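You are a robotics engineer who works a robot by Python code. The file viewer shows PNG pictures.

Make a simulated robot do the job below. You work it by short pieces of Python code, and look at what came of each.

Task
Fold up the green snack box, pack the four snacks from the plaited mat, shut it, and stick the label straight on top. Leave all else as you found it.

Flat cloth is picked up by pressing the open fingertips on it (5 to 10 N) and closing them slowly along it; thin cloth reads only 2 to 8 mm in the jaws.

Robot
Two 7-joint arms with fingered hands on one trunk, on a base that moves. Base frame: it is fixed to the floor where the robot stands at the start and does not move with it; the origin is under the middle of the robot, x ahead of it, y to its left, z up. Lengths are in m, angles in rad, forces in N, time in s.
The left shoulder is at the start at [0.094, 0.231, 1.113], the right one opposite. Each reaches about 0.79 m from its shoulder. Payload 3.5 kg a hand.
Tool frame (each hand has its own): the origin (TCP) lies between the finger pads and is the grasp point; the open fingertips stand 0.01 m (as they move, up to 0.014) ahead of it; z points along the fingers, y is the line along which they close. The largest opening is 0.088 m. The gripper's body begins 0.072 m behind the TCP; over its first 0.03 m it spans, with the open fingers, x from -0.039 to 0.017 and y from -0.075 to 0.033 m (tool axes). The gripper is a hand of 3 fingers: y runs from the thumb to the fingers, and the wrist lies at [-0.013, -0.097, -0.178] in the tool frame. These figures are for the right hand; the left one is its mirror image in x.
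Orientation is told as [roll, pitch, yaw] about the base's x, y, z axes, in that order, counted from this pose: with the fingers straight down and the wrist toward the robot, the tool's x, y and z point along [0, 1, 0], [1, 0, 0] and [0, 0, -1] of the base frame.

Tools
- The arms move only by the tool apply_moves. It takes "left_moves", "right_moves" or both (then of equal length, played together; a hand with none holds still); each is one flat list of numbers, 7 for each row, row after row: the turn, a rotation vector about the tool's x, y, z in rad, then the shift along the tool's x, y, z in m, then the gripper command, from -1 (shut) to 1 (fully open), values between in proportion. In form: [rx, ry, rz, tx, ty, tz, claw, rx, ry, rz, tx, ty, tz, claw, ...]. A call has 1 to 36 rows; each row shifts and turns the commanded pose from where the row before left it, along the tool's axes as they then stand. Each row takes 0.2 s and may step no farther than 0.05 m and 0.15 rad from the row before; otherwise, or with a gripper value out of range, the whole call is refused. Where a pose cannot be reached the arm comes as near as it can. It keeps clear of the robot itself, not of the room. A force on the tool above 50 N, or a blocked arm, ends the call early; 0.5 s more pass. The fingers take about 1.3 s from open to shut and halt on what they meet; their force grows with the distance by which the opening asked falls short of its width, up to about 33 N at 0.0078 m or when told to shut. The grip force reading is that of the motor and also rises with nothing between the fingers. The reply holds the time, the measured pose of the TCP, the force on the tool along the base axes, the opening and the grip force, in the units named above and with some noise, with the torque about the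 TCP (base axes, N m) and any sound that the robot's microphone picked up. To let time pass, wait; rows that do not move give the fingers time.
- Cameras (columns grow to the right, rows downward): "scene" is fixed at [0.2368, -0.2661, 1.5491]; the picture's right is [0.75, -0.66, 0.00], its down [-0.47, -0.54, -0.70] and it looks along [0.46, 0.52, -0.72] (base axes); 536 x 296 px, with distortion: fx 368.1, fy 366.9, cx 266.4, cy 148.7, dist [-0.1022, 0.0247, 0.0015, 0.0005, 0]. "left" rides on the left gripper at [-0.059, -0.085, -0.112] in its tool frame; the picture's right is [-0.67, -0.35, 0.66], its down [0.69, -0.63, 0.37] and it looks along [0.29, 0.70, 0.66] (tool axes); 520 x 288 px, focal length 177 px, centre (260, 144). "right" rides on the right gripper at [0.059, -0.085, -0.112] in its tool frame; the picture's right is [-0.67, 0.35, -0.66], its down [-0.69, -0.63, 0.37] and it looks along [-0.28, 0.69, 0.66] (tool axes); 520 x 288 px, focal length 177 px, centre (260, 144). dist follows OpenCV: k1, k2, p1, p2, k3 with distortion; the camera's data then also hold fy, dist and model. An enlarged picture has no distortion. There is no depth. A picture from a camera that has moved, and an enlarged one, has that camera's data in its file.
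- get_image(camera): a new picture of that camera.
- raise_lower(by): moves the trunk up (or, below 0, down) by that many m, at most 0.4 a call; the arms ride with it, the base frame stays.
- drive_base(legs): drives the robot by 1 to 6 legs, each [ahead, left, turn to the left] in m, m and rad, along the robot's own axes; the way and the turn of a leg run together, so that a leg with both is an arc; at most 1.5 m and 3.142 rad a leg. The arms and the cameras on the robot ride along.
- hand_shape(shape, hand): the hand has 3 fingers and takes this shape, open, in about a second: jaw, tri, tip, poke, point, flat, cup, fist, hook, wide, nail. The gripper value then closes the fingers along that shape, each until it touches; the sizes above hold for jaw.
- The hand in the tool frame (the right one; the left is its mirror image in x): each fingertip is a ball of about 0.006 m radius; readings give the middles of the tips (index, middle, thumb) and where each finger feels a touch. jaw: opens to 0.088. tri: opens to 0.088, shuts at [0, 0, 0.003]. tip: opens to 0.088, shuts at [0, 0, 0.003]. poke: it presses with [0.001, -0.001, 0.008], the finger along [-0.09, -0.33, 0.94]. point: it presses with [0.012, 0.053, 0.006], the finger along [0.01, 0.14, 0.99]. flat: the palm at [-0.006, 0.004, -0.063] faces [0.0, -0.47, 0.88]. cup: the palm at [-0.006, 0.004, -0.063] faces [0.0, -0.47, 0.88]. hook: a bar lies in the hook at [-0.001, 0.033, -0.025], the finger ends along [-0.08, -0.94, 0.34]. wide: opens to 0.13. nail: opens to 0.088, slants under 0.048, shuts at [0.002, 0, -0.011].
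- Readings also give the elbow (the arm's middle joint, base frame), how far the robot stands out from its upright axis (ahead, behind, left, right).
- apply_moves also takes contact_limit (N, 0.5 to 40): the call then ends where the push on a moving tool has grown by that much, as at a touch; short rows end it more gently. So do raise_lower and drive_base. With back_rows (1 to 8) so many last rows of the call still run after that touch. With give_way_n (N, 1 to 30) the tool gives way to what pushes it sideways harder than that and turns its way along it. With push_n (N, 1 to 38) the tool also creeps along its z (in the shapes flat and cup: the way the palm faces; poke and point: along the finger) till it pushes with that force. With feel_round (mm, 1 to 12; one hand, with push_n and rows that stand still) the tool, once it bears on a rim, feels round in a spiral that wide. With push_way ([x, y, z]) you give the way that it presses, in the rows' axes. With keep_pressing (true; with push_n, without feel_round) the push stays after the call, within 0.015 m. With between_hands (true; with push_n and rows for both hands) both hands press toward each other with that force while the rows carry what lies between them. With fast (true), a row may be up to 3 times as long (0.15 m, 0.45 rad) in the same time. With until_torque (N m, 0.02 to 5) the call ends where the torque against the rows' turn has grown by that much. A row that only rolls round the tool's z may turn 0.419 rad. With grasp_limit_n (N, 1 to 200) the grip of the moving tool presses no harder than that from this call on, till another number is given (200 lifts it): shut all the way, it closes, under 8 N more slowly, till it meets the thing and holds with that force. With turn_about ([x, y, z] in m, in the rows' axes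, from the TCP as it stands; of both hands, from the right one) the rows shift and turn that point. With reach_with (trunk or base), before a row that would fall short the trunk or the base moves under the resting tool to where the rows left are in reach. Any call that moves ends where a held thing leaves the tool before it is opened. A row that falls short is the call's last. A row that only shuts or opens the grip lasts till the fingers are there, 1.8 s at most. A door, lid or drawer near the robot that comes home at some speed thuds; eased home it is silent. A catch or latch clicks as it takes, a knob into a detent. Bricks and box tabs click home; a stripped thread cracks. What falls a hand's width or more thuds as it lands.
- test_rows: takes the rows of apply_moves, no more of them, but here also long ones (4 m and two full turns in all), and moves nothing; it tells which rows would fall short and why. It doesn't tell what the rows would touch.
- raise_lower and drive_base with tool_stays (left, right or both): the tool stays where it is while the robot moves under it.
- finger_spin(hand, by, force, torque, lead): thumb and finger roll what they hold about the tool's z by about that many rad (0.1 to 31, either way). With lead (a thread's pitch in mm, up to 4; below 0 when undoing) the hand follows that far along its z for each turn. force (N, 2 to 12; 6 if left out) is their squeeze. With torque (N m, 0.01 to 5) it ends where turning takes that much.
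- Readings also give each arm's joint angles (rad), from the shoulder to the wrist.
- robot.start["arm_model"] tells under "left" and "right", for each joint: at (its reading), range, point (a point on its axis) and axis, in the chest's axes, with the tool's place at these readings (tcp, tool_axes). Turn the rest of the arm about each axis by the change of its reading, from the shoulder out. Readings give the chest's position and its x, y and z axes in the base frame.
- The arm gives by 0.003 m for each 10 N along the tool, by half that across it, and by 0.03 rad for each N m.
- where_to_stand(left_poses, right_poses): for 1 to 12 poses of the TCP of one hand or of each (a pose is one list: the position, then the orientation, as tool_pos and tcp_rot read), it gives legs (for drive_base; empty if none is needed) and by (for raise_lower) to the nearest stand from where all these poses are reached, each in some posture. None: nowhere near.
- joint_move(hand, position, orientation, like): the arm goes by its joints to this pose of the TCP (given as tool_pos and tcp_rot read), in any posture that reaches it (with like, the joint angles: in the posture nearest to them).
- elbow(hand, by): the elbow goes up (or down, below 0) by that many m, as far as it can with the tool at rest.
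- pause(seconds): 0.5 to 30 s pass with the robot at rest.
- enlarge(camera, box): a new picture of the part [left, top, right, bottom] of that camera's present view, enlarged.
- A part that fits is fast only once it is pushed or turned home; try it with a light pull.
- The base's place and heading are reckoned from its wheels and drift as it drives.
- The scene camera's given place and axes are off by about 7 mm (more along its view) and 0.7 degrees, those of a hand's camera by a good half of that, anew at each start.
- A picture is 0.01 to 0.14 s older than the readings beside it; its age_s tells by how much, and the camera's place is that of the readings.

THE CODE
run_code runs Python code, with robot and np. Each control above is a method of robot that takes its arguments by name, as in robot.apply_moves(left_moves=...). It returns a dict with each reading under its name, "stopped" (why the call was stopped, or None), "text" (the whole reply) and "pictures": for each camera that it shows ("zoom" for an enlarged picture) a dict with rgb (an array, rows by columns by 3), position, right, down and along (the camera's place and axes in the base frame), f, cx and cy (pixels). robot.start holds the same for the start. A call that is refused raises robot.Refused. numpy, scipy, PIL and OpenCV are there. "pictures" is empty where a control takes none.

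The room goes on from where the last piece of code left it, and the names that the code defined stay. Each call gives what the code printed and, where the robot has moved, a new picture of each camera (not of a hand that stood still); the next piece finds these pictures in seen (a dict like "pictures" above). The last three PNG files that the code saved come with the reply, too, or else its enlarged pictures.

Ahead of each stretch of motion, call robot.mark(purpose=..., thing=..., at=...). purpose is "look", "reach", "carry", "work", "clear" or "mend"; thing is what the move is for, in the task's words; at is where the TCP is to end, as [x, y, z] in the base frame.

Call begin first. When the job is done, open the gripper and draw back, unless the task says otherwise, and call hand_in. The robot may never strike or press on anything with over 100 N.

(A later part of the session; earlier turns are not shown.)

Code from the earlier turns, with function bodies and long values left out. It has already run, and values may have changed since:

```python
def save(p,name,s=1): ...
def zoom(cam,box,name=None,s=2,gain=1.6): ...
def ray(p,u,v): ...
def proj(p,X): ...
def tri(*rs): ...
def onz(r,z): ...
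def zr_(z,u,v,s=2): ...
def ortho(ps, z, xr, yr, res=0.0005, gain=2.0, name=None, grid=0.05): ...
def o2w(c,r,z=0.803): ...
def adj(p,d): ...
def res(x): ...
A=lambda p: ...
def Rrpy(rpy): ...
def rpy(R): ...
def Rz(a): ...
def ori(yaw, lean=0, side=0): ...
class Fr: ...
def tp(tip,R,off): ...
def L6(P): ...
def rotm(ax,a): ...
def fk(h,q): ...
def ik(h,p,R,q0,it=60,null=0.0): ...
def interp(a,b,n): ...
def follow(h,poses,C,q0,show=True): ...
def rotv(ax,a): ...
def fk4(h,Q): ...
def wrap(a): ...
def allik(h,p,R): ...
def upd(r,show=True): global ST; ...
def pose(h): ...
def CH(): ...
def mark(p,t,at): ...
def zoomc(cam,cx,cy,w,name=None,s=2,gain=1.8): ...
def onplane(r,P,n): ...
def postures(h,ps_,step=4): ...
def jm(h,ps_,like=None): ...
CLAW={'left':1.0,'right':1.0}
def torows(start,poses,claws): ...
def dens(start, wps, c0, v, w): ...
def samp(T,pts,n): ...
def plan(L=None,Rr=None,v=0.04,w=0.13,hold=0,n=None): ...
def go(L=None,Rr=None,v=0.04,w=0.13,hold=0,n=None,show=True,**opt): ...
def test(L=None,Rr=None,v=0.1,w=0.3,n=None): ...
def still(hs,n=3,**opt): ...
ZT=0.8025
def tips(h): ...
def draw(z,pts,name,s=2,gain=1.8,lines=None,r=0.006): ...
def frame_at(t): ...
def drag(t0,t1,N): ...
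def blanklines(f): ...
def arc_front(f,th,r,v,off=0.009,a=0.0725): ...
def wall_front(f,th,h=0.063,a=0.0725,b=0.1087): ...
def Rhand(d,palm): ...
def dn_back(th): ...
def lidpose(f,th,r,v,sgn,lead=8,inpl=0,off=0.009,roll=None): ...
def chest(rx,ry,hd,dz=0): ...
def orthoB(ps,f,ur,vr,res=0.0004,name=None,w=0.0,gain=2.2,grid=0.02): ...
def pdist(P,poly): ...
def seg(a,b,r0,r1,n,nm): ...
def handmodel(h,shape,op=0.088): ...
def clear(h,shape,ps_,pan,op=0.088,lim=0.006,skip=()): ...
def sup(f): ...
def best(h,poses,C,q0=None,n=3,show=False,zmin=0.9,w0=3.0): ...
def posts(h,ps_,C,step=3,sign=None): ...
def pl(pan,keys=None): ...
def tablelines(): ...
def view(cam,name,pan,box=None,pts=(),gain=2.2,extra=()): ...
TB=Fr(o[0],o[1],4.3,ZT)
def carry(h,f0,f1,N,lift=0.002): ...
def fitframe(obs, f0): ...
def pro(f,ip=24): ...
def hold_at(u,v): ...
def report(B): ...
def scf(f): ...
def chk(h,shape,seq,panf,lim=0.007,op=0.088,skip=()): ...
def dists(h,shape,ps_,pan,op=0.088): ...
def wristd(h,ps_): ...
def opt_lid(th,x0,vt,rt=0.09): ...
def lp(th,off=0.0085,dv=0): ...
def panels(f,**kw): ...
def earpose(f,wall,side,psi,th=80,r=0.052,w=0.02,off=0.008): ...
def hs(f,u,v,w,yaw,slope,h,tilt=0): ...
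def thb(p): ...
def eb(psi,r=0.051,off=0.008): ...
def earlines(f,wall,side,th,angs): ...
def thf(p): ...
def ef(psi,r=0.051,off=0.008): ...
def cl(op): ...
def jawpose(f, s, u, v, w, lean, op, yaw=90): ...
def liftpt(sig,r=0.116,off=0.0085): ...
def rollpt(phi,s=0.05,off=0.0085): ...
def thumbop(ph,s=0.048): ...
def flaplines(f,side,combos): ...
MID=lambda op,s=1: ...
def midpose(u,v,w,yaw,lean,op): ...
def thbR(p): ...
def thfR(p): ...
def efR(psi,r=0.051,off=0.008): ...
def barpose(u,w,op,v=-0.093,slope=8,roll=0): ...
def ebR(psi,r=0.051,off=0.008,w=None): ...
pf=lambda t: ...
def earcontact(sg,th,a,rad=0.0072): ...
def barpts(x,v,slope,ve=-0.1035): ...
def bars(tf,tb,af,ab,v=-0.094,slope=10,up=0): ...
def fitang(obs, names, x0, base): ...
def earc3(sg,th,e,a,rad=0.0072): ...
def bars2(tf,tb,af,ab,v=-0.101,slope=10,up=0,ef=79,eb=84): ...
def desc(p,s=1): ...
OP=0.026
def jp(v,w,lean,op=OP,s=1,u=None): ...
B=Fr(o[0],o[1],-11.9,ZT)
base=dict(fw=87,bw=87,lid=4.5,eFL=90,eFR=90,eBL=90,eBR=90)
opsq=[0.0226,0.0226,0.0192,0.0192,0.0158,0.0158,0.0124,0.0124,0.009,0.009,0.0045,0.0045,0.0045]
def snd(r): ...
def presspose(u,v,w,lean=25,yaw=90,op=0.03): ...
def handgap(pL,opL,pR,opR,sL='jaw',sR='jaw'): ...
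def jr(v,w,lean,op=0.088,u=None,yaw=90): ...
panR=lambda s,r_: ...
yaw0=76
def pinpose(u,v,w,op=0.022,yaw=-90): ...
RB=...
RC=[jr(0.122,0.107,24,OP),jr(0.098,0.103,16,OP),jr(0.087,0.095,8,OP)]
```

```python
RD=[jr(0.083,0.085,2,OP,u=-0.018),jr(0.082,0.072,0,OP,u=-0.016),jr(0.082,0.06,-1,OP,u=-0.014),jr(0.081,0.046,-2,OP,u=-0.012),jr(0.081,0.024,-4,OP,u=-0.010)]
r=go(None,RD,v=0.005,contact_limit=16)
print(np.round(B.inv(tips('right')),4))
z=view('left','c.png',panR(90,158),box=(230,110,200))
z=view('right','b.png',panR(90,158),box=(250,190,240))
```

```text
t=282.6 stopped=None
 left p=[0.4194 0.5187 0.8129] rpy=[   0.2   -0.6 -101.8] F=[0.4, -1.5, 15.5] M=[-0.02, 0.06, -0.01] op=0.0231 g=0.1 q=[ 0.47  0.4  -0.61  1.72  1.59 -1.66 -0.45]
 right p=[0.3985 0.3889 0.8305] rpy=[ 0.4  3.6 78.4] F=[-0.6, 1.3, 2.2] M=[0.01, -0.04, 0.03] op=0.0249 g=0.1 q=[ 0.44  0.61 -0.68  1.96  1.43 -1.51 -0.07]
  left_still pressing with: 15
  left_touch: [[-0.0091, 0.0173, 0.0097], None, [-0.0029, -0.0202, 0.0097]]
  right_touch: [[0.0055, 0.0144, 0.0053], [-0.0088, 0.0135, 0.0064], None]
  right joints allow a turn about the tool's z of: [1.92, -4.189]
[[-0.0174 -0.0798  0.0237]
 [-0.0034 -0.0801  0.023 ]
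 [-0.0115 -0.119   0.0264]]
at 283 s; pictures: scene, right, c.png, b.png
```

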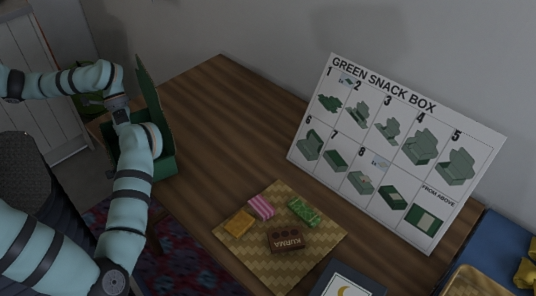

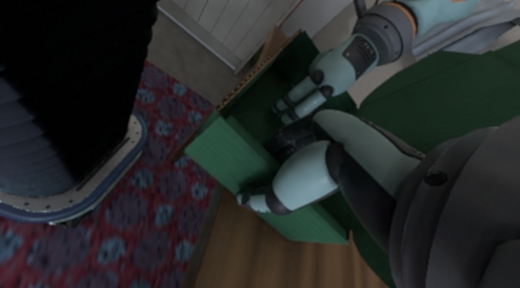

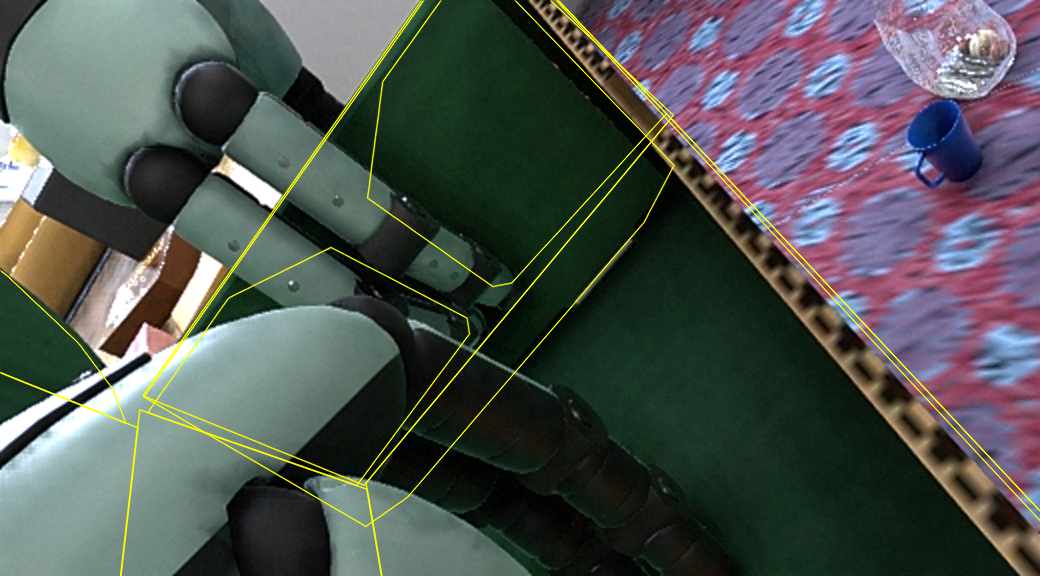

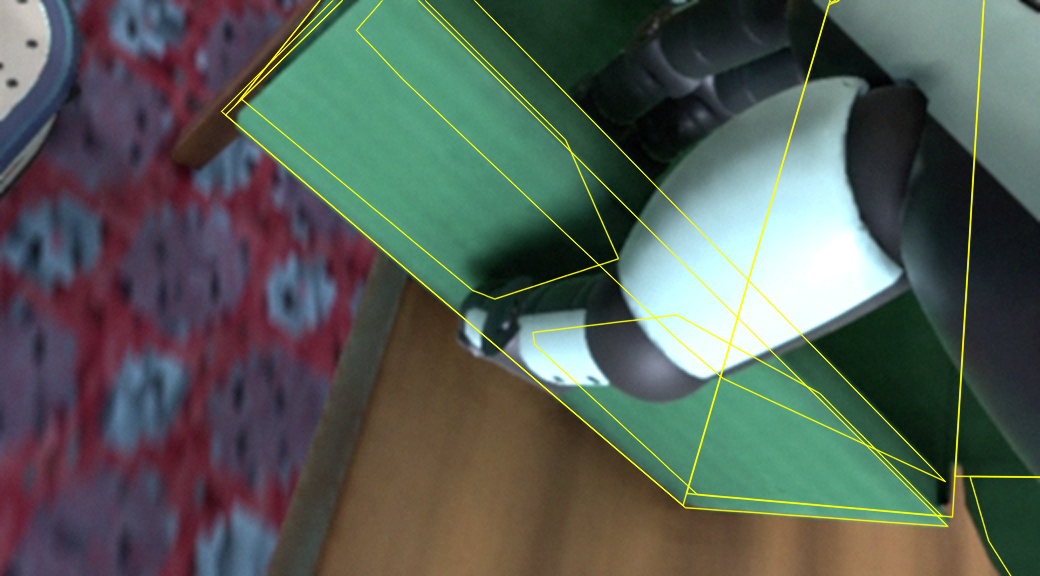

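```python
p,R=pose('right'); print(B.inv(p)); P=[];Cl=[]
for i,o_ in enumerate(opsq):
    P.append((p+B.R@[0,-0.0062*min(1,(i+0.5)/10),0],R)); Cl.append(cl(o_))
r=upd(robot.apply_moves(right_moves=torows((p,R),P,Cl),grasp_limit_n=22)); CLAW['right']=Cl[-1]; snd(r)
print(np.round(B.inv(tips('right')),4))
z=zoomc('left',240,100,110,'c.png',gain=3)
z=view('scene','a.png',{},box=(270,170,400))
```

```text
[-0.0119 -0.0984  0.028 ]
t=285.8 stopped=None
 left p=[0.4187 0.5197 0.8122] rpy=[   0.2   -0.1 -102. ] F=[0.9, 0.8, 14.1] M=[0.25, -0.05, 0.01] op=0.0242 g=0.1 q=[ 0.48  0.4  -0.61  1.72  1.59 -1.66 -0.45]
 right p=[0.3985 0.3823 0.8291] rpy=[ 0.2  3.5 78.3] F=[1.5, 2.0, -0.3] M=[0.02, -0.02, -0.03] op=0.0091 g=20.9 q=[ 0.42  0.63 -0.67  1.97  1.44 -1.5  -0.08]
  left_mean force: [-0.3, -0.42, 14.5]
  left_still pressing with: 15
  left_touch: [None, [0.0063, 0.0148, 0.0098], [-0.0032, -0.0211, 0.0102]]
  right_mean force: [1.3, 1.67, 0.02]
  right_touch: [[0.006, 0.0058, 0.0037], [-0.0088, 0.0058, 0.0023], [0.0016, -0.004, 0.0005]]
  right joints allow a turn about the tool's z of: [1.92, -4.189]
SOUND: []
[[-0.0163 -0.0965  0.0239]
 [-0.0019 -0.0962  0.0243]
 [-0.0122 -0.1119  0.0263]]
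at 286 s; pictures: scene, right, c.png, a.png
```

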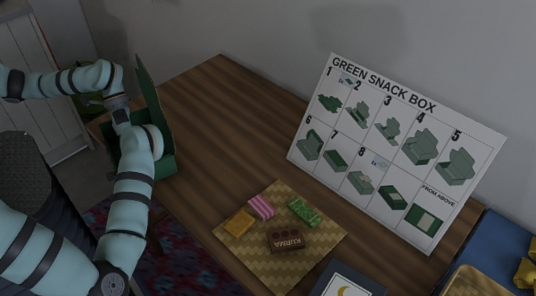

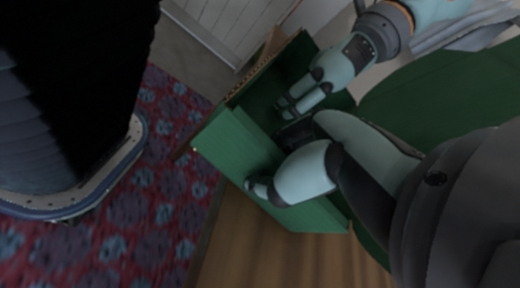

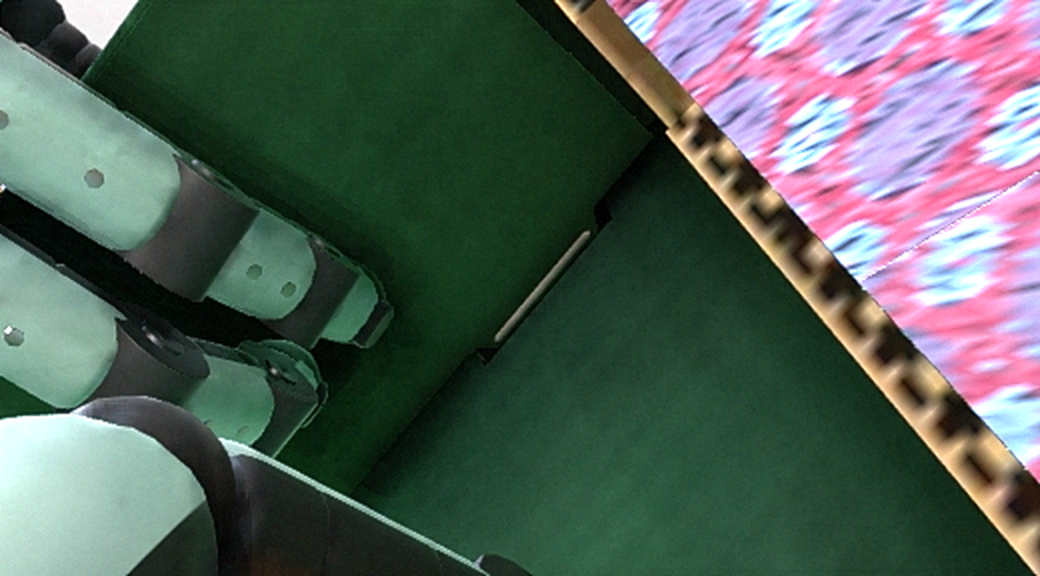

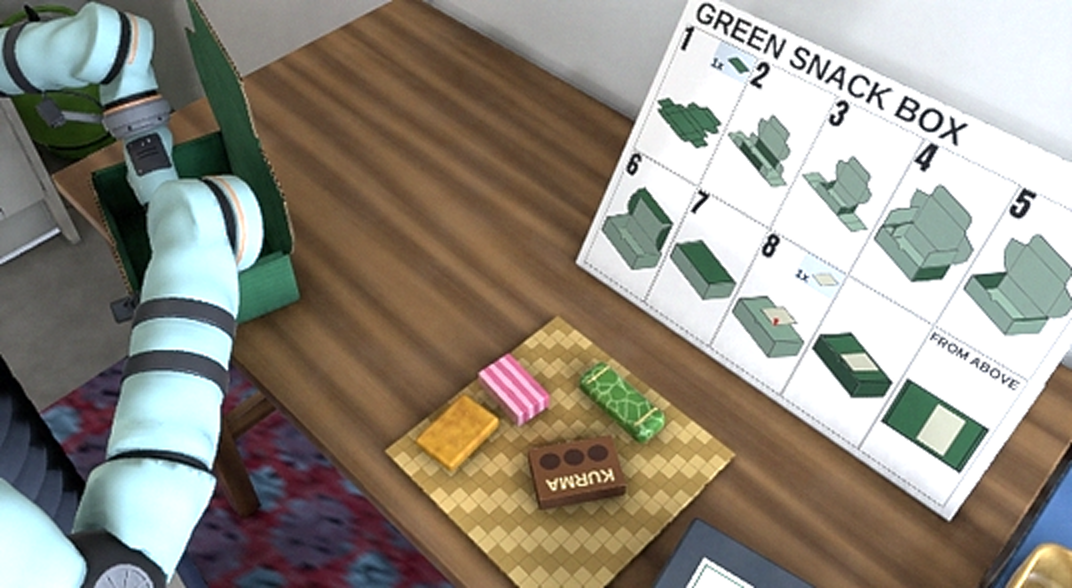

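```python
B2=Fr(0.488,0.425,0.0,ZT)
pR,RR=pose('right'); relp=B.inv(pR); relR=B.R.T@RR; print(relp)
def inF(f,dz=0): return (f.p(relp)+[0,0,dz],f.R@relR)
def lpress(f,u,v,w,lean=38,op=0.02): return jawpose(f,1,u,v,w,lean,op)
pan2=panels(B2,**base,sL=90,rL=180,sR=90,rR=180)
for u_ in(-0.052,-0.054):
  for w_ in(0.1,0.084,0.07):
    q=lpress(B2,u_,-0.103,w_); print(u_,w_,handgap(q,0.02,inF(B2),0.01),clear('left','jaw',q,pan2,0.02,lim=0.006))
print([np.round(TB.inv(B2.p(su*0.072,sv*0.11,0))[:2],3) for su in(-1,1) for sv in(-1,1)])
print(wristd('left',lpress(B2,-0.053,-0.103,0.07)),wristd('right',inF(B2)))
c,pth=best('left',[pose('left'),lpress(B,-0.03,0.0,0.10,15)[:2],lpress(B2,-0.053,-0.075,0.10)[:2],lpress(B2,-0.053,-0.103,0.07)[:2]],CH(),show=True)
```

```text
[-0.0105 -0.1049  0.0266]
-0.052 0.1 mid-palm 11 
-0.052 0.084 mid-palm 10 
-0.052 0.07 mid-palm 9 midtip-innerR:-2 idxtip-innerR:-2 midtip-outerR:0 idxtip-outerR:0 midtip-earFR:1 idxtip-earFR:1
-0.054 0.1 mid-palm 13 
-0.054 0.084 mid-palm 12 
-0.054 0.07 mid-palm 10 midtip-innerR:-2 idxtip-innerR:-2 midtip-outerR:0 idxtip-outerR:0 midtip-earFR:1 idxtip-earFR:1
[array([ 0.018, -0.409]), array([ 0.034, -0.19 ]), array([ 0.161, -0.42 ]), array([ 0.178, -0.2  ])]
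0.48599083318769826 0.4619567677387107
cost 0.2
left [ 0.69  0.63 -0.95  1.72 -2.18  1.27  1.95] [0.29 0.85 1.01] 0.69
left [ 0.56  0.6  -0.65  1.9  -2.09  1.42  1.88] [0.27 0.86 0.99] 0.61
left [ 0.51  0.23 -0.65  1.59 -1.94  0.99  1.83] [0.25 0.76 0.95] 0.63
left [ 0.5   0.12 -0.65  1.44 -1.94  0.97  1.72] [0.24 0.72 0.94] 0.52
at 286 s; pictures: none, as the robot has not moved
```

```python
def fint(t): return Fr(B.o[0]+(B2.o[0]-B.o[0])*t,B.o[1]+(B2.o[1]-B.o[1])*t,B.yaw+(B2.yaw-B.yaw)*t,ZT)
N=15; ts=np.r_[0,0,(1-np.cos(np.linspace(0,np.pi,N-1)[1:]))/2]
K=np.array([[0,-0.019,0.019,0.008,0],[0.13,-0.02,0.019,0.04,2],[0.35,-0.03,0.012,0.085,14],[0.7,-0.048,-0.045,0.103,32],[0.88,-0.052,-0.088,0.098,38],[1,-0.052,-0.103,0.087,38]])
PL=[];PRr=[]
for i,t in enumerate(ts):
    f=fint(t); k=[np.interp((i+1)/N,K[:,0],K[:,j]) for j in range(1,5)]
    PL.append(lpress(f,*k)[:2]); PRr.append(inF(f,0.0015*min(1,(i)/2) if i<N-1 else 0))
    print(i,handgap(PL[-1],0.02,PRr[-1],0.01),clear('left','jaw',PL[-1],panels(f,**base,sL=90,rL=180,sR=90,rR=180),0.02,lim=0.006))
kw=dict(left_moves=torows(pose('left'),PL,[CLAW['left']]*N),right_moves=torows(pose('right'),PRr,[CLAW['right']]*N))
t_=robot.test_rows(**kw); print(t_['text'].split('\n')[0])
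if 'every row' in t_['text']:
    mark('carry','green snack box',PRr[-1][0])
    r=upd(robot.apply_moves(**kw))
    z=view('left','b.png',pan2); z=view('right','c.png',pan2)
    print(np.round(B2.inv(tips('left')),4))
```

```text
0 mid-idx 54 
1 mid-mid 56 
2 mid-mid 57 
3 mid-mid 58 
4 mid-mid 62 
5 mid-idx 58 
6 mid-idx 50 
7 mid-idx 42 
8 midtip-idx 34 
9 midtip-idx 27 
10 midtip-idx 18 
11 midtip-idx 11 
12 midtip-palm 11 
13 mid-palm 10 
14 mid-palm 10 
every row is in reach
t=290.0 stopped=None
 left p=[0.4374 0.3357 0.8748] rpy=[ -0.1 -37.8 -89.8] F=[-0.3, -1.3, -0.2] M=[-0.04, 0.01, 0.0] op=0.0232 g=0.0 q=[ 0.54  0.16 -0.69  1.48  1.71 -0.93 -0.86]
 right p=[0.4757 0.3189 0.8317] rpy=[ 0.3  4.1 90.2] F=[-0.5, -0.3, -0.6] M=[0.01, -0.01, 0.04] op=0.009 g=20.1 q=[ 0.6   0.67 -0.61  1.61  1.78 -1.59 -0.52]
  right_touch: [[0.005, 0.0047, 0.0017], [-0.0096, 0.0041, 0.0026], [-0.0003, -0.0043, 0.0012]]
  left joints allow a turn about the tool's z of: [6.283, -0.873]
  right joints allow a turn about the tool's z of: [2.269, -2.793]
[[-0.0559 -0.1055  0.0804]
 [-0.0419 -0.1047  0.0805]
 [-0.0505 -0.0765  0.0599]]
at 290 s; pictures: scene, right, left, b.png, c.png
```

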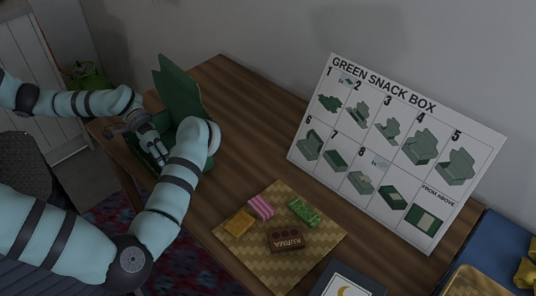

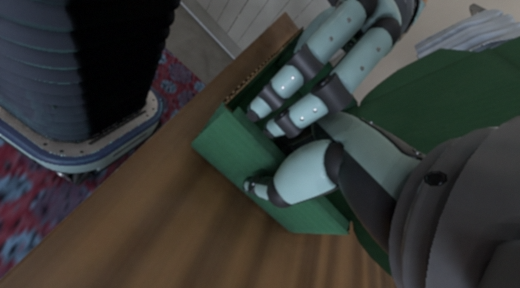

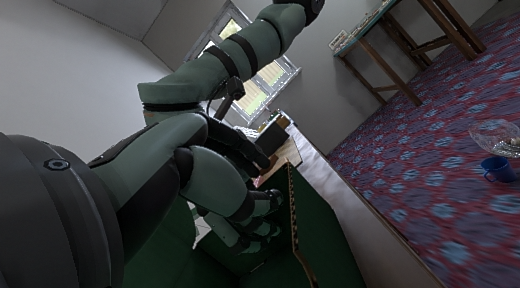

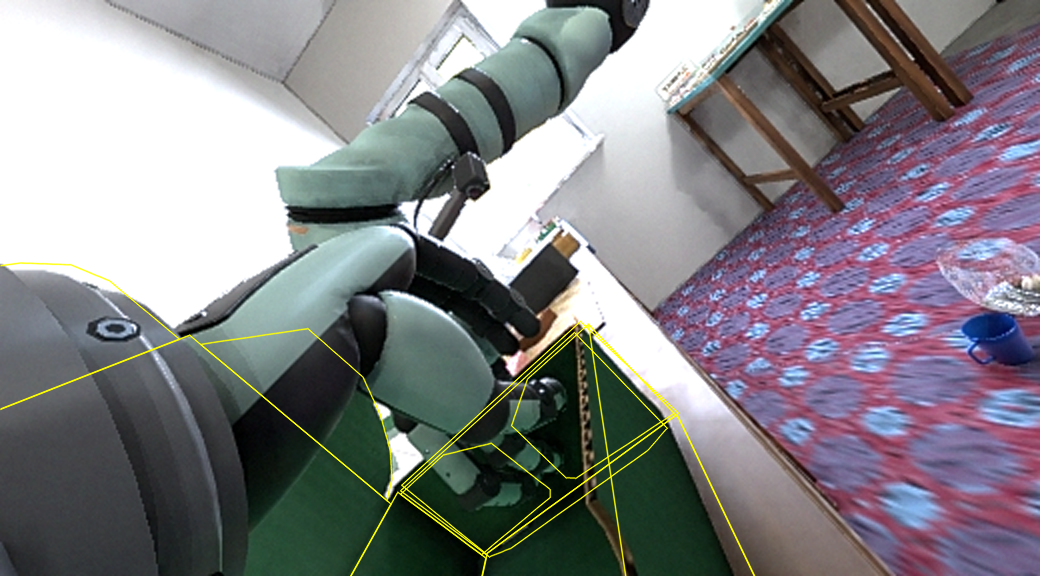

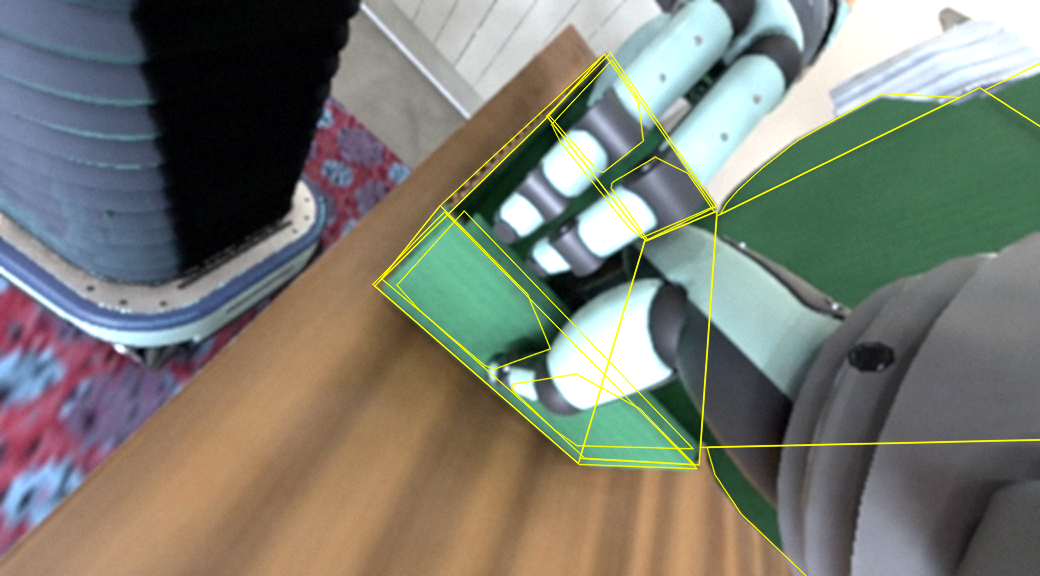

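```python
B=B2; p,R=pose('left'); pR,RR=pose('right'); tgt=p+B.R@[0,0.0005,-0.0185]
mark('work','top of the right side wall of the green snack box',tgt)
N=8; PL=[(p+(tgt-p)*(k+1)/N,R) for k in range(N)]; PRr=[(pR+[0,0,-0.002],RR)]*N
r=upd(robot.apply_moves(left_moves=torows((p,R),PL,[CLAW['left']]*N),right_moves=torows((pR,RR),PRr,[CLAW['right']]*N),grasp_limit_n=8,contact_limit=26)); snd(r)
print(np.round(B.inv(tips('left')),4))
z=zoomc('left',262,255,100,'b.png',gain=3)
```

```text
t=292.1 stopped=None
 left p=[0.4356 0.3388 0.8632] rpy=[  0.3 -38.6 -90.2] F=[-1.6, 0.9, 13.7] M=[-0.31, -0.09, -0.01] op=0.0249 g=0.1 q=[ 0.54  0.18 -0.73  1.44  1.78 -0.87 -0.95]
 right p=[0.4758 0.3194 0.8294] rpy=[ 0.3  4.1 90.1] F=[1.7, -0.8, 0.9] M=[0.03, -0.01, 0.0] op=0.0097 g=7.3 q=[ 0.6   0.66 -0.61  1.6   1.78 -1.58 -0.52]
  left_touch: [[-0.0057, 0.0162, 0.0064], [0.0112, 0.0193, 0.0101], None]
  right_touch: [[0.004, 0.0049, 0.0032], [-0.0088, 0.0045, 0.0017], [-0.0007, -0.0051, 0.0009]]
  left joints allow a turn about the tool's z of: [6.283, -0.873]
  right joints allow a turn about the tool's z of: [2.443, -3.665]
SOUND: []
[[-0.057  -0.1038  0.0689]
 [-0.0436 -0.1041  0.07  ]
 [-0.0522 -0.0736  0.0481]]
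at 292 s; pictures: scene, left, b.png
```

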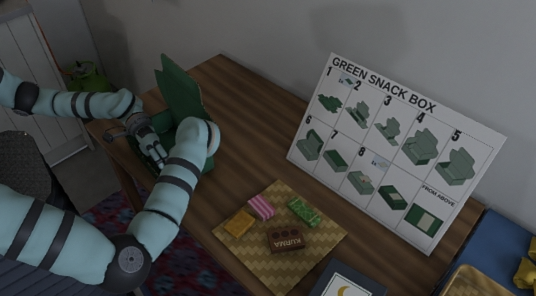

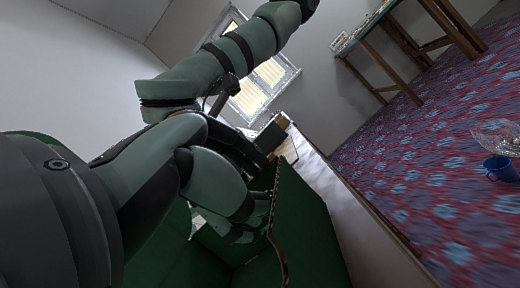

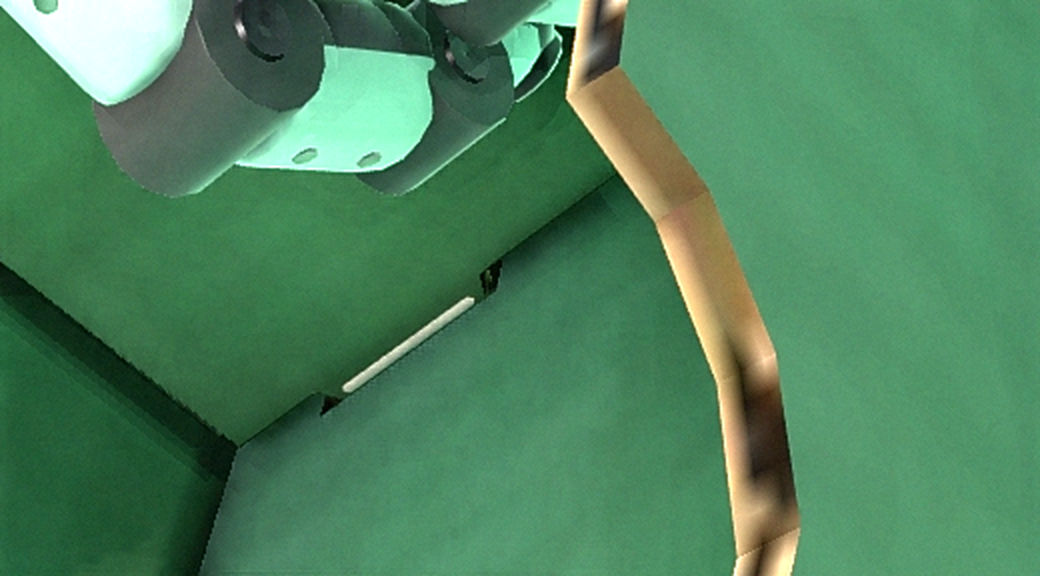

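```python
p,R=pose('left'); tgt=p+B.R@[0,-0.0005,-0.006]
r=go([(tgt,R)],None,n=5,contact_limit=14); snd(r)
print(np.round(B.inv(tips('left')),4))
z=zoomc('left',262,255,100,'b.png',gain=3)
```

```text
t=293.6 stopped=None
 left p=[0.4348 0.3371 0.8631] rpy=[  0.3 -39.2 -90.1] F=[-0.9, -1.8, 26.0] M=[-0.52, -0.08, -0.07] op=0.0247 g=0.0 q=[ 0.53  0.17 -0.72  1.42  1.8  -0.88 -0.98]
 right p=[0.4755 0.3196 0.8294] rpy=[ 0.3  4.1 90.1] F=[2.0, 0.1, 0.2] M=[-0.02, 0.01, 0.03] op=0.0097 g=7.7 q=[ 0.6   0.66 -0.61  1.59  1.78 -1.58 -0.53]
  left_touch: [[-0.0047, 0.0154, 0.0059], [0.0095, 0.0173, 0.0085], None]
  right_touch: [[0.0036, 0.0047, 0.0026], [-0.0086, 0.004, 0.0028], [-0.0018, -0.0047, 0.001]]
  left joints allow a turn about the tool's z of: [6.283, -0.873]
  heard: click, click
SOUND: ['heard: click, click']
[[-0.0578 -0.1055  0.069 ]
 [-0.0433 -0.1056  0.0697]
 [-0.0531 -0.0755  0.0479]]
at 294 s; pictures: scene, b.png
```

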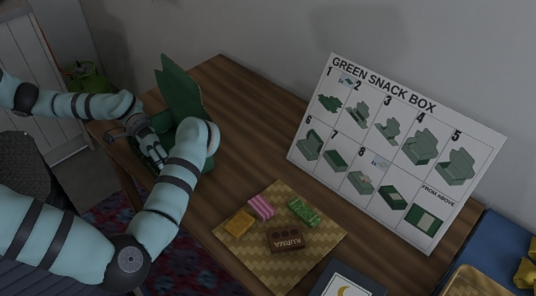

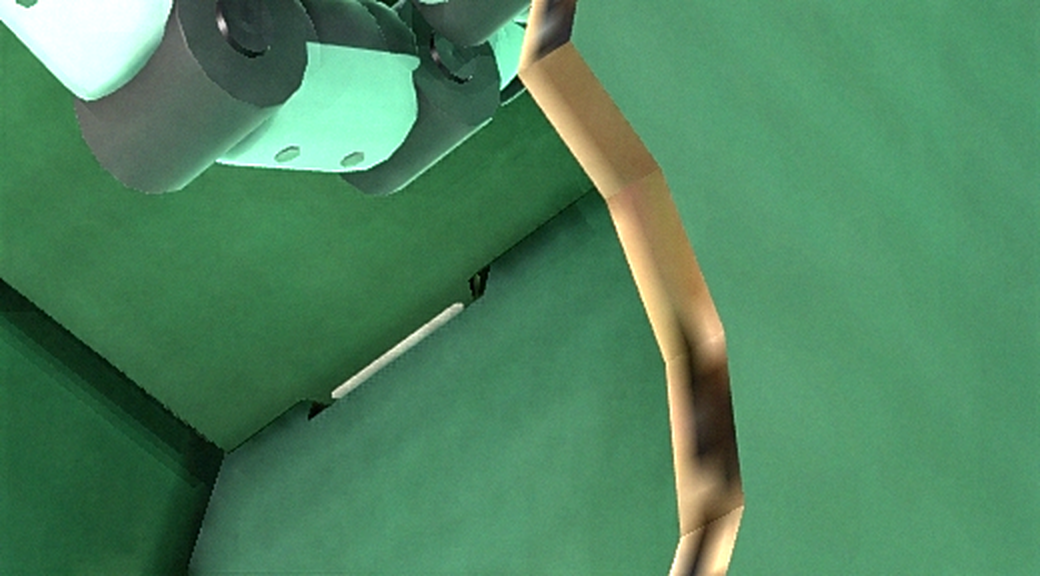

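```python
zA=A(zoomc('scene',252,217,80,'a.png',gain=1.7))
zB=A(zoomc('scene',295,224,100,'b.png',gain=1.7))
zC=zoomc('left',275,145,90,'c.png',gain=1.6)
```

```text
at 294 s; pictures: a.png, b.png, c.png
```

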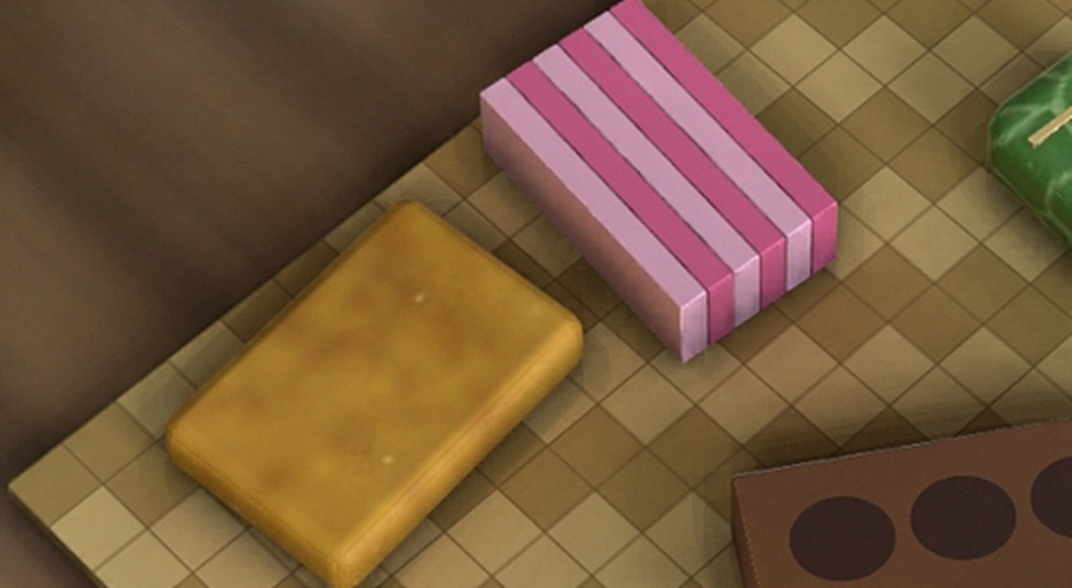

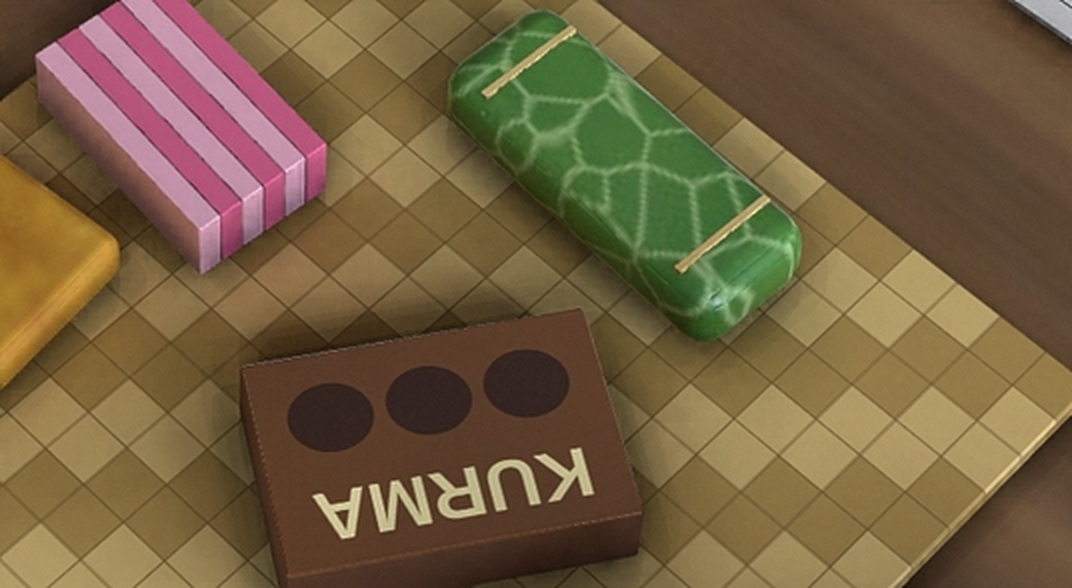

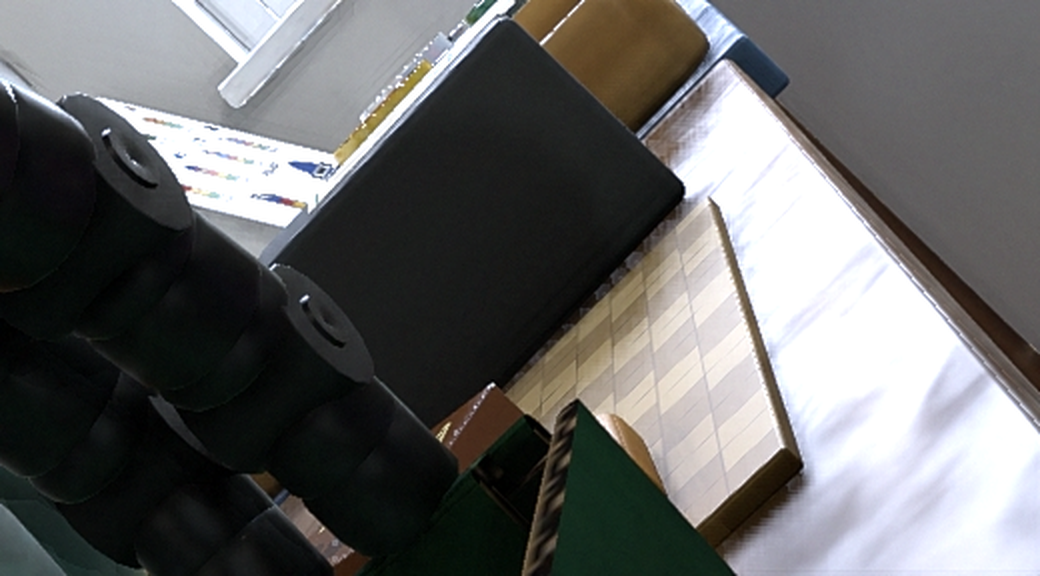

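```python
ZM=0.7995
def hgt(z,bot,top,zb=ZM):
    b=onz(zr_(z,*bot),zb); o,d=zr_(z,*top); t=((b-o)[:2]@d[:2])/(d[:2]@d[:2]); return (o+d*t)[2]-zb
def rect(z,pts,h):
    Q=np.array([onz(zr_(z,*q),ZM+h) for q in pts]); e1=(Q[1]-Q[0]+Q[2]-Q[3])/2; e2=(Q[3]-Q[0]+Q[2]-Q[1])/2
    print('h %.4f centre %s sides %.4f@%.1f  %.4f@%.1f'%(h,np.round(Q.mean(0),4),np.linalg.norm(e1),np.degrees(np.arctan2(e1[1],e1[0])),np.linalg.norm(e2),np.degrees(np.arctan2(e2[1],e2[0])))); return Q
hp=hgt(zA,(686,361),(684,303)); Qp=rect(zA,[(481,95),(634,-2),(837,203),(684,303)],hp)
hk=hgt(zB,(639,554),(641,512)); Qk=rect(zB,[(243,367),(581,310),(641,512),(287,579)],hk)
ho=hgt(zA,(584,360),(586,320)); Qo=rect(zA,[(160,428),(408,190),(588,318),(340,562)],ho)
zD=A(zoomc('scene',303,213,50,'a.png',gain=1.7))
zE=A(zoomc('scene',238,224,56,'b.png',gain=1.7))
zF=A(zoomc('scene',360,265,150,'c.png',gain=1.7))
```

```text
h 0.0192 centre [0.5707 0.1202 0.8187] sides 0.0358@-3.7  0.0599@-92.2
h 0.0175 centre [0.555  0.0187 0.817 ] sides 0.0757@-30.4  0.0503@-121.1
h 0.0132 centre [0.5034 0.1206 0.8127] sides 0.0656@8.4  0.0435@-80.6
at 294 s; pictures: a.png, b.png, c.png
```

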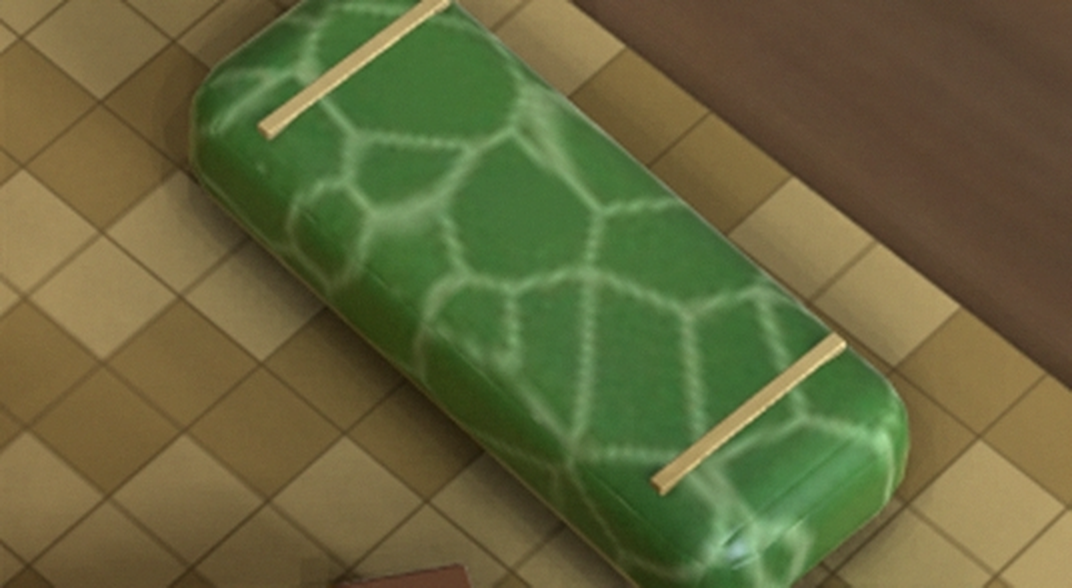

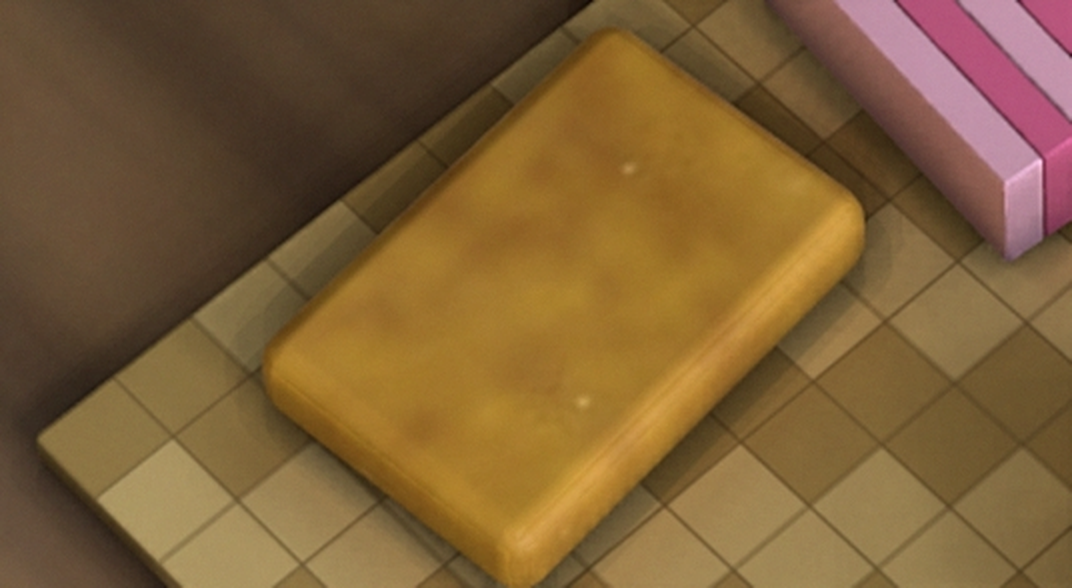

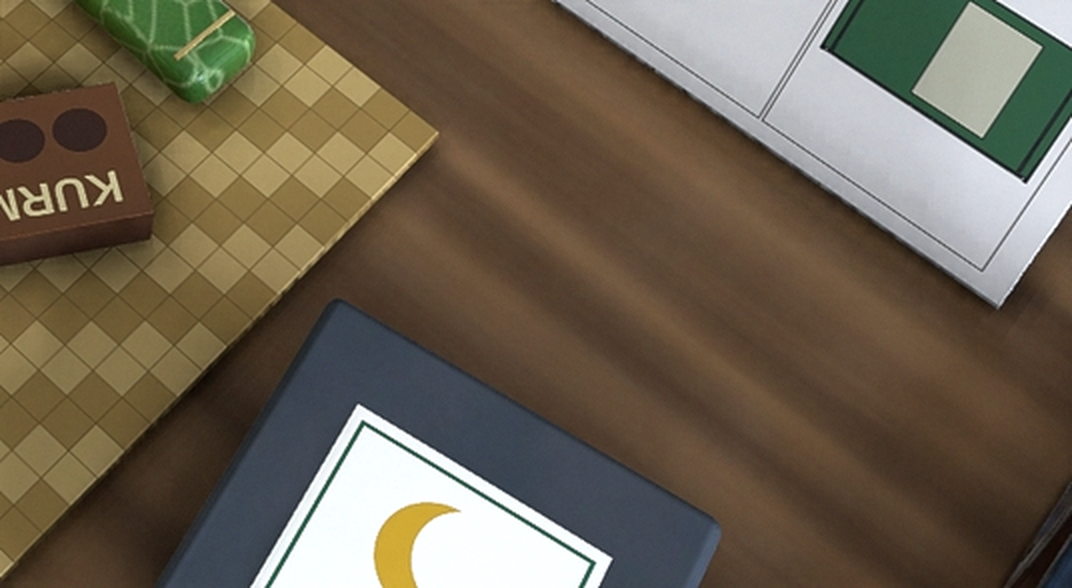

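```python
Qg=rect(zD,[(265,130),(448,2),(840,343),(660,487)],0.021)
Qg2=rect(zB,[(440,72),(545,0),(812,228),(706,305)],0.018)
Qo=rect(zE,[(252,355),(608,14),(876,200),(515,540)],0.015)
# label block: far-left top corner seen by both cameras
X,e=tri(zr_(zF,336,298),zr_(zC,268,262)); print('block back-left top',X,e)
zt=X[2]
print('back-right top',onz(zr_(zF,722,526),zt),' left edge pt',onz(zr_(zF,160,580),zt))
print('front-left top (left cam)',onz(zr_(zC,505,18),zt),' front-left bottom',onz(zr_(zC,686,192),0.7995))
for q in[(359,404),(612,558),(252,586)]: print('label',onz(zr_(zF,*q),zt))
print('mat corner L cam',onz(zr_(zC,785,448),0.8035),onz(zr_(zC,712,199),0.8035),' scene',onz(zr_(zE,37,440),ZM),onz(zr_(zF,438,132),ZM))
```

```text
h 0.0210 centre [0.6362 0.0428 0.8205] sides 0.0279@-1.7  0.0612@-90.5
h 0.0180 centre [0.6372 0.0443 0.8175] sides 0.0323@-3.2  0.0836@-89.7
h 0.0150 centre [0.5029 0.1199 0.8145] sides 0.0648@7.7  0.0437@-79.6
block back-left top [ 0.5633 -0.099   0.8765] [np.float64(0.004325448460959007), np.float64(0.004325448460958733)]
back-right top [ 0.5961 -0.2132  0.8765]  left edge pt [ 0.4696 -0.1204  0.8765]
front-left top (left cam) [ 0.4472 -0.0179  0.8765]  front-left bottom [ 0.4621 -0.1158  0.7995]
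label [ 0.5481 -0.1234  0.8765]
label [ 0.5662 -0.1984  0.8765]
label [ 0.4871 -0.1381  0.8765]
mat corner L cam [0.4405 0.1585 0.8035] [ 0.4496 -0.0538  0.8035]  scene [0.4439 0.1528 0.7995] [ 0.6789 -0.0602  0.7995]
at 294 s; pictures: none, as the robot has not moved
```

```python
ZMAT=0.8035
SN={'pink':dict(c=(0.5707,0.1202),yaw=87.5,side=-15,wd=0.060,to=(0.042,0.037),pyaw=90),
    'orange':dict(c=(0.503,0.120),yaw=8.5,side=-15,wd=0.065,to=(0.038,-0.045),pyaw=90),
    'KURMA':dict(c=(0.555,0.0187),yaw=59.2,side=0,wd=0.0503,to=(-0.021,0.044),pyaw=0),
    'green':dict(c=(0.6368,0.0435),yaw=-1,side=0,wd=0.032,to=(-0.020,-0.044),pyaw=0)}
def gh(k): return 0.0137 if SN[k]['side'] else 0.013
def pick(k,up=0,extra=0.016): s=SN[k]; return (np.array([*s['c'],ZMAT+gh(k)+up]),ori(s['yaw'],0,s['side']),cl(s['wd']+extra))
def put(k,up=0): s=SN[k]; return (B.p(*s['to'],gh(k)+up),B.ori(s['pyaw'],0,s['side']))
panF=lambda **k: panels(B,**{**base,**dict(sL=90,rL=180,sR=90,rR=180),**k})
for k in SN:
    print(k,round(wristd('right',pick(k)),3),round(wristd('right',put(k)),3),clear('right','jaw',put(k),panF(),SN[k]['wd']+0.005,lim=0.01,skip=('base',)),'| hi:',clear('right','jaw',put(k,0.08),panF(),SN[k]['wd'],lim=0.015))
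seq=[]
for k in SN: seq+=[pick(k,0.06)[:2],pick(k)[:2],pick(k,0.08)[:2],put(k,0.09),put(k),put(k,0.08)]
c,pth=best('right',[pose('right')]+seq,CH(),show=True)
```

```text
pink 0.56 0.49 cuff-lid:6 idxtip-table:6 thumbtip-table:9 mid-innerL:9 idx-innerL:9 midtip-table:10 | hi: cuff-tuck:4 cuff-lid:7 wrist-tuck:13 midtip-lid:14
orange 0.417 0.475 idxtip-table:6 thumbtip-innerR:8 thumbtip-table:9 midtip-table:10 cuff-lid:10 | hi: cuff-tuck:8 cuff-lid:12 cuff-dustR:13
KURMA 0.593 0.423 midtip-table:7 idxtip-table:7 thumbtip-table:8 thumbtip-front:8 thumb-front:9 | hi: 
green 0.561 0.391 midtip-table:7 idxtip-table:7 thumbtip-table:7 | hi: 
cost 10.0
right [ 0.47  0.27 -0.15  1.56  1.64 -2.12 -0.47] [0.21 0.18 0.95] 0.68
right [ 0.65  0.56  0.15  1.11  1.78 -2.01 -1.07] [0.26 0.1  1.02] 0.86
right [ 0.65  0.51  0.15  0.93  1.65 -1.85 -1.31] [0.26 0.11 1.01] 0.89
right [ 0.66  0.58  0.15  1.15  1.82 -2.06 -1.  ] [0.26 0.09 1.02] 0.81
right [ 0.63  0.04 -0.25  1.59  1.31 -1.89 -0.48] [0.26 0.26 0.97] 0.44
right [ 0.54 -0.   -0.25  1.4   1.14 -1.62 -0.8 ] [0.23 0.27 0.95] 0.4
right [ 0.62  0.03 -0.25  1.57  1.28 -1.87 -0.52] [0.25 0.26 0.96] 0.43
right [ 0.28  0.07  0.35  1.94  0.63 -1.76  0.01] [0.16 0.22 0.92] 0.47
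right [ 0.22  0.03  0.35  1.8   0.52 -1.5  -0.14] [0.14 0.23 0.92] 0.43
right [ 0.31  0.09  0.35  1.97  0.68 -1.85  0.07] [0.17 0.21 0.92] 0.49
right [ 0.57  0.19 -0.15  1.68  1.49 -1.99 -0.52] [0.24 0.21 0.96] 0.59
right [ 0.47  0.13 -0.15  1.49  1.3  -1.74 -0.85] [0.22 0.22 0.94] 0.53
right [ 0.55  0.18 -0.15  1.66  1.47 -1.96 -0.55] [0.24 0.21 0.96] 0.58
right [ 0.72  0.69  0.25  0.8   1.7  -1.95 -0.82] [0.26 0.07 1.05] 0.77
right [ 0.79  0.66  0.25  0.51  1.56 -1.75 -1.11] [0.28 0.08 1.06] 0.48
right [ 0.74  0.67  0.35  0.86  1.67 -2.07 -0.74] [0.27 0.07 1.05] 0.79
right [ 0.37 -0.14 -0.55  1.92  0.37 -2.07  1.21] [0.18 0.31 0.93] 0.26
right [ 0.31 -0.02 -0.65  1.74  0.24 -1.71  1.21] [0.16 0.27 0.92] 0.38
right [ 0.45  0.   -0.65  1.91  0.51 -2.1   1.4 ] [0.2  0.27 0.94] 0.41
right [ 0.67  0.54  0.15  1.09  0.92 -1.36  0.17] [0.26 0.1  1.02] 0.94
right [ 0.67  0.5   0.15  0.91  0.85 -1.14  0.01] [0.27 0.12 1.01] 0.8
right [ 0.69  0.5   0.25  1.13  0.89 -1.46  0.17] [0.27 0.11 1.02] 0.9
right [ 0.27 -0.06 -0.35  2.09  0.47 -2.05  0.99] [0.15 0.28 0.92] 0.34
right [ 0.18  0.07 -0.45  1.9   0.31 -1.65  0.96] [0.13 0.24 0.91] 0.47
right [ 0.32  0.1  -0.45  2.07  0.58 -2.05  1.17] [0.17 0.23 0.92] 0.44
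at 294 s; pictures: none, as the robot has not moved
```

```python
p,R=pose('left'); pR,RR=pose('right')
Lp=[lpress(B,-0.05,0.03,0.12,30),(np.array([0.41,0.66,0.94]),ori(-75,22),cl(0.03))]
Rp=[(pR+[0,0,0.062],RR,cl(0.034)),(pR+[0.005,-0.03,0.085],ori(88,0,-8),cl(0.06))]
mark('clear','green snack box',Rp[-1][0])
r=go([(p+[0,0,0.04],R,cl(0.022))],[(pR,RR,cl(0.034))],n=3,show=False); print(r['stopped'])
r=go(Lp,Rp,v=0.04,show=False); print(r['stopped'])
mark('reach','pink striped snack',pick('pink')[0])
r=upd(robot.drive_base(legs=[[0.018,-0.08,0]]))
z=view('right','b.png',panF()); z=view('left','c.png',panF())
z=view('scene','a.png',panels(scf(B),**{**base,**dict(sL=90,rL=180,sR=90,rR=180)}),box=(170,130,160))
```

```text
None
None
t=298.6 stopped=None
 left p=[0.4237 0.5752 0.9397] rpy=[ -0.3 -22.1 -75. ] F=[0.2, 0.2, -0.5] M=[0.0, 0.02, -0.02] op=0.0292 g=0.1 q=[ 0.14  1.14 -0.35  2.15  2.01 -0.9  -0.62]
 right p=[0.4946 0.2043 0.9152] rpy=[-7.9 -0.3 87.8] F=[-0.1, 0.0, 0.0] M=[0.05, 0.03, 0.0] op=0.0591 g=0.0 q=[ 0.56  0.83 -0.45  1.83  1.87 -1.57 -0.48]
at 299 s; pictures: scene, right, left, b.png, c.png, a.png
```

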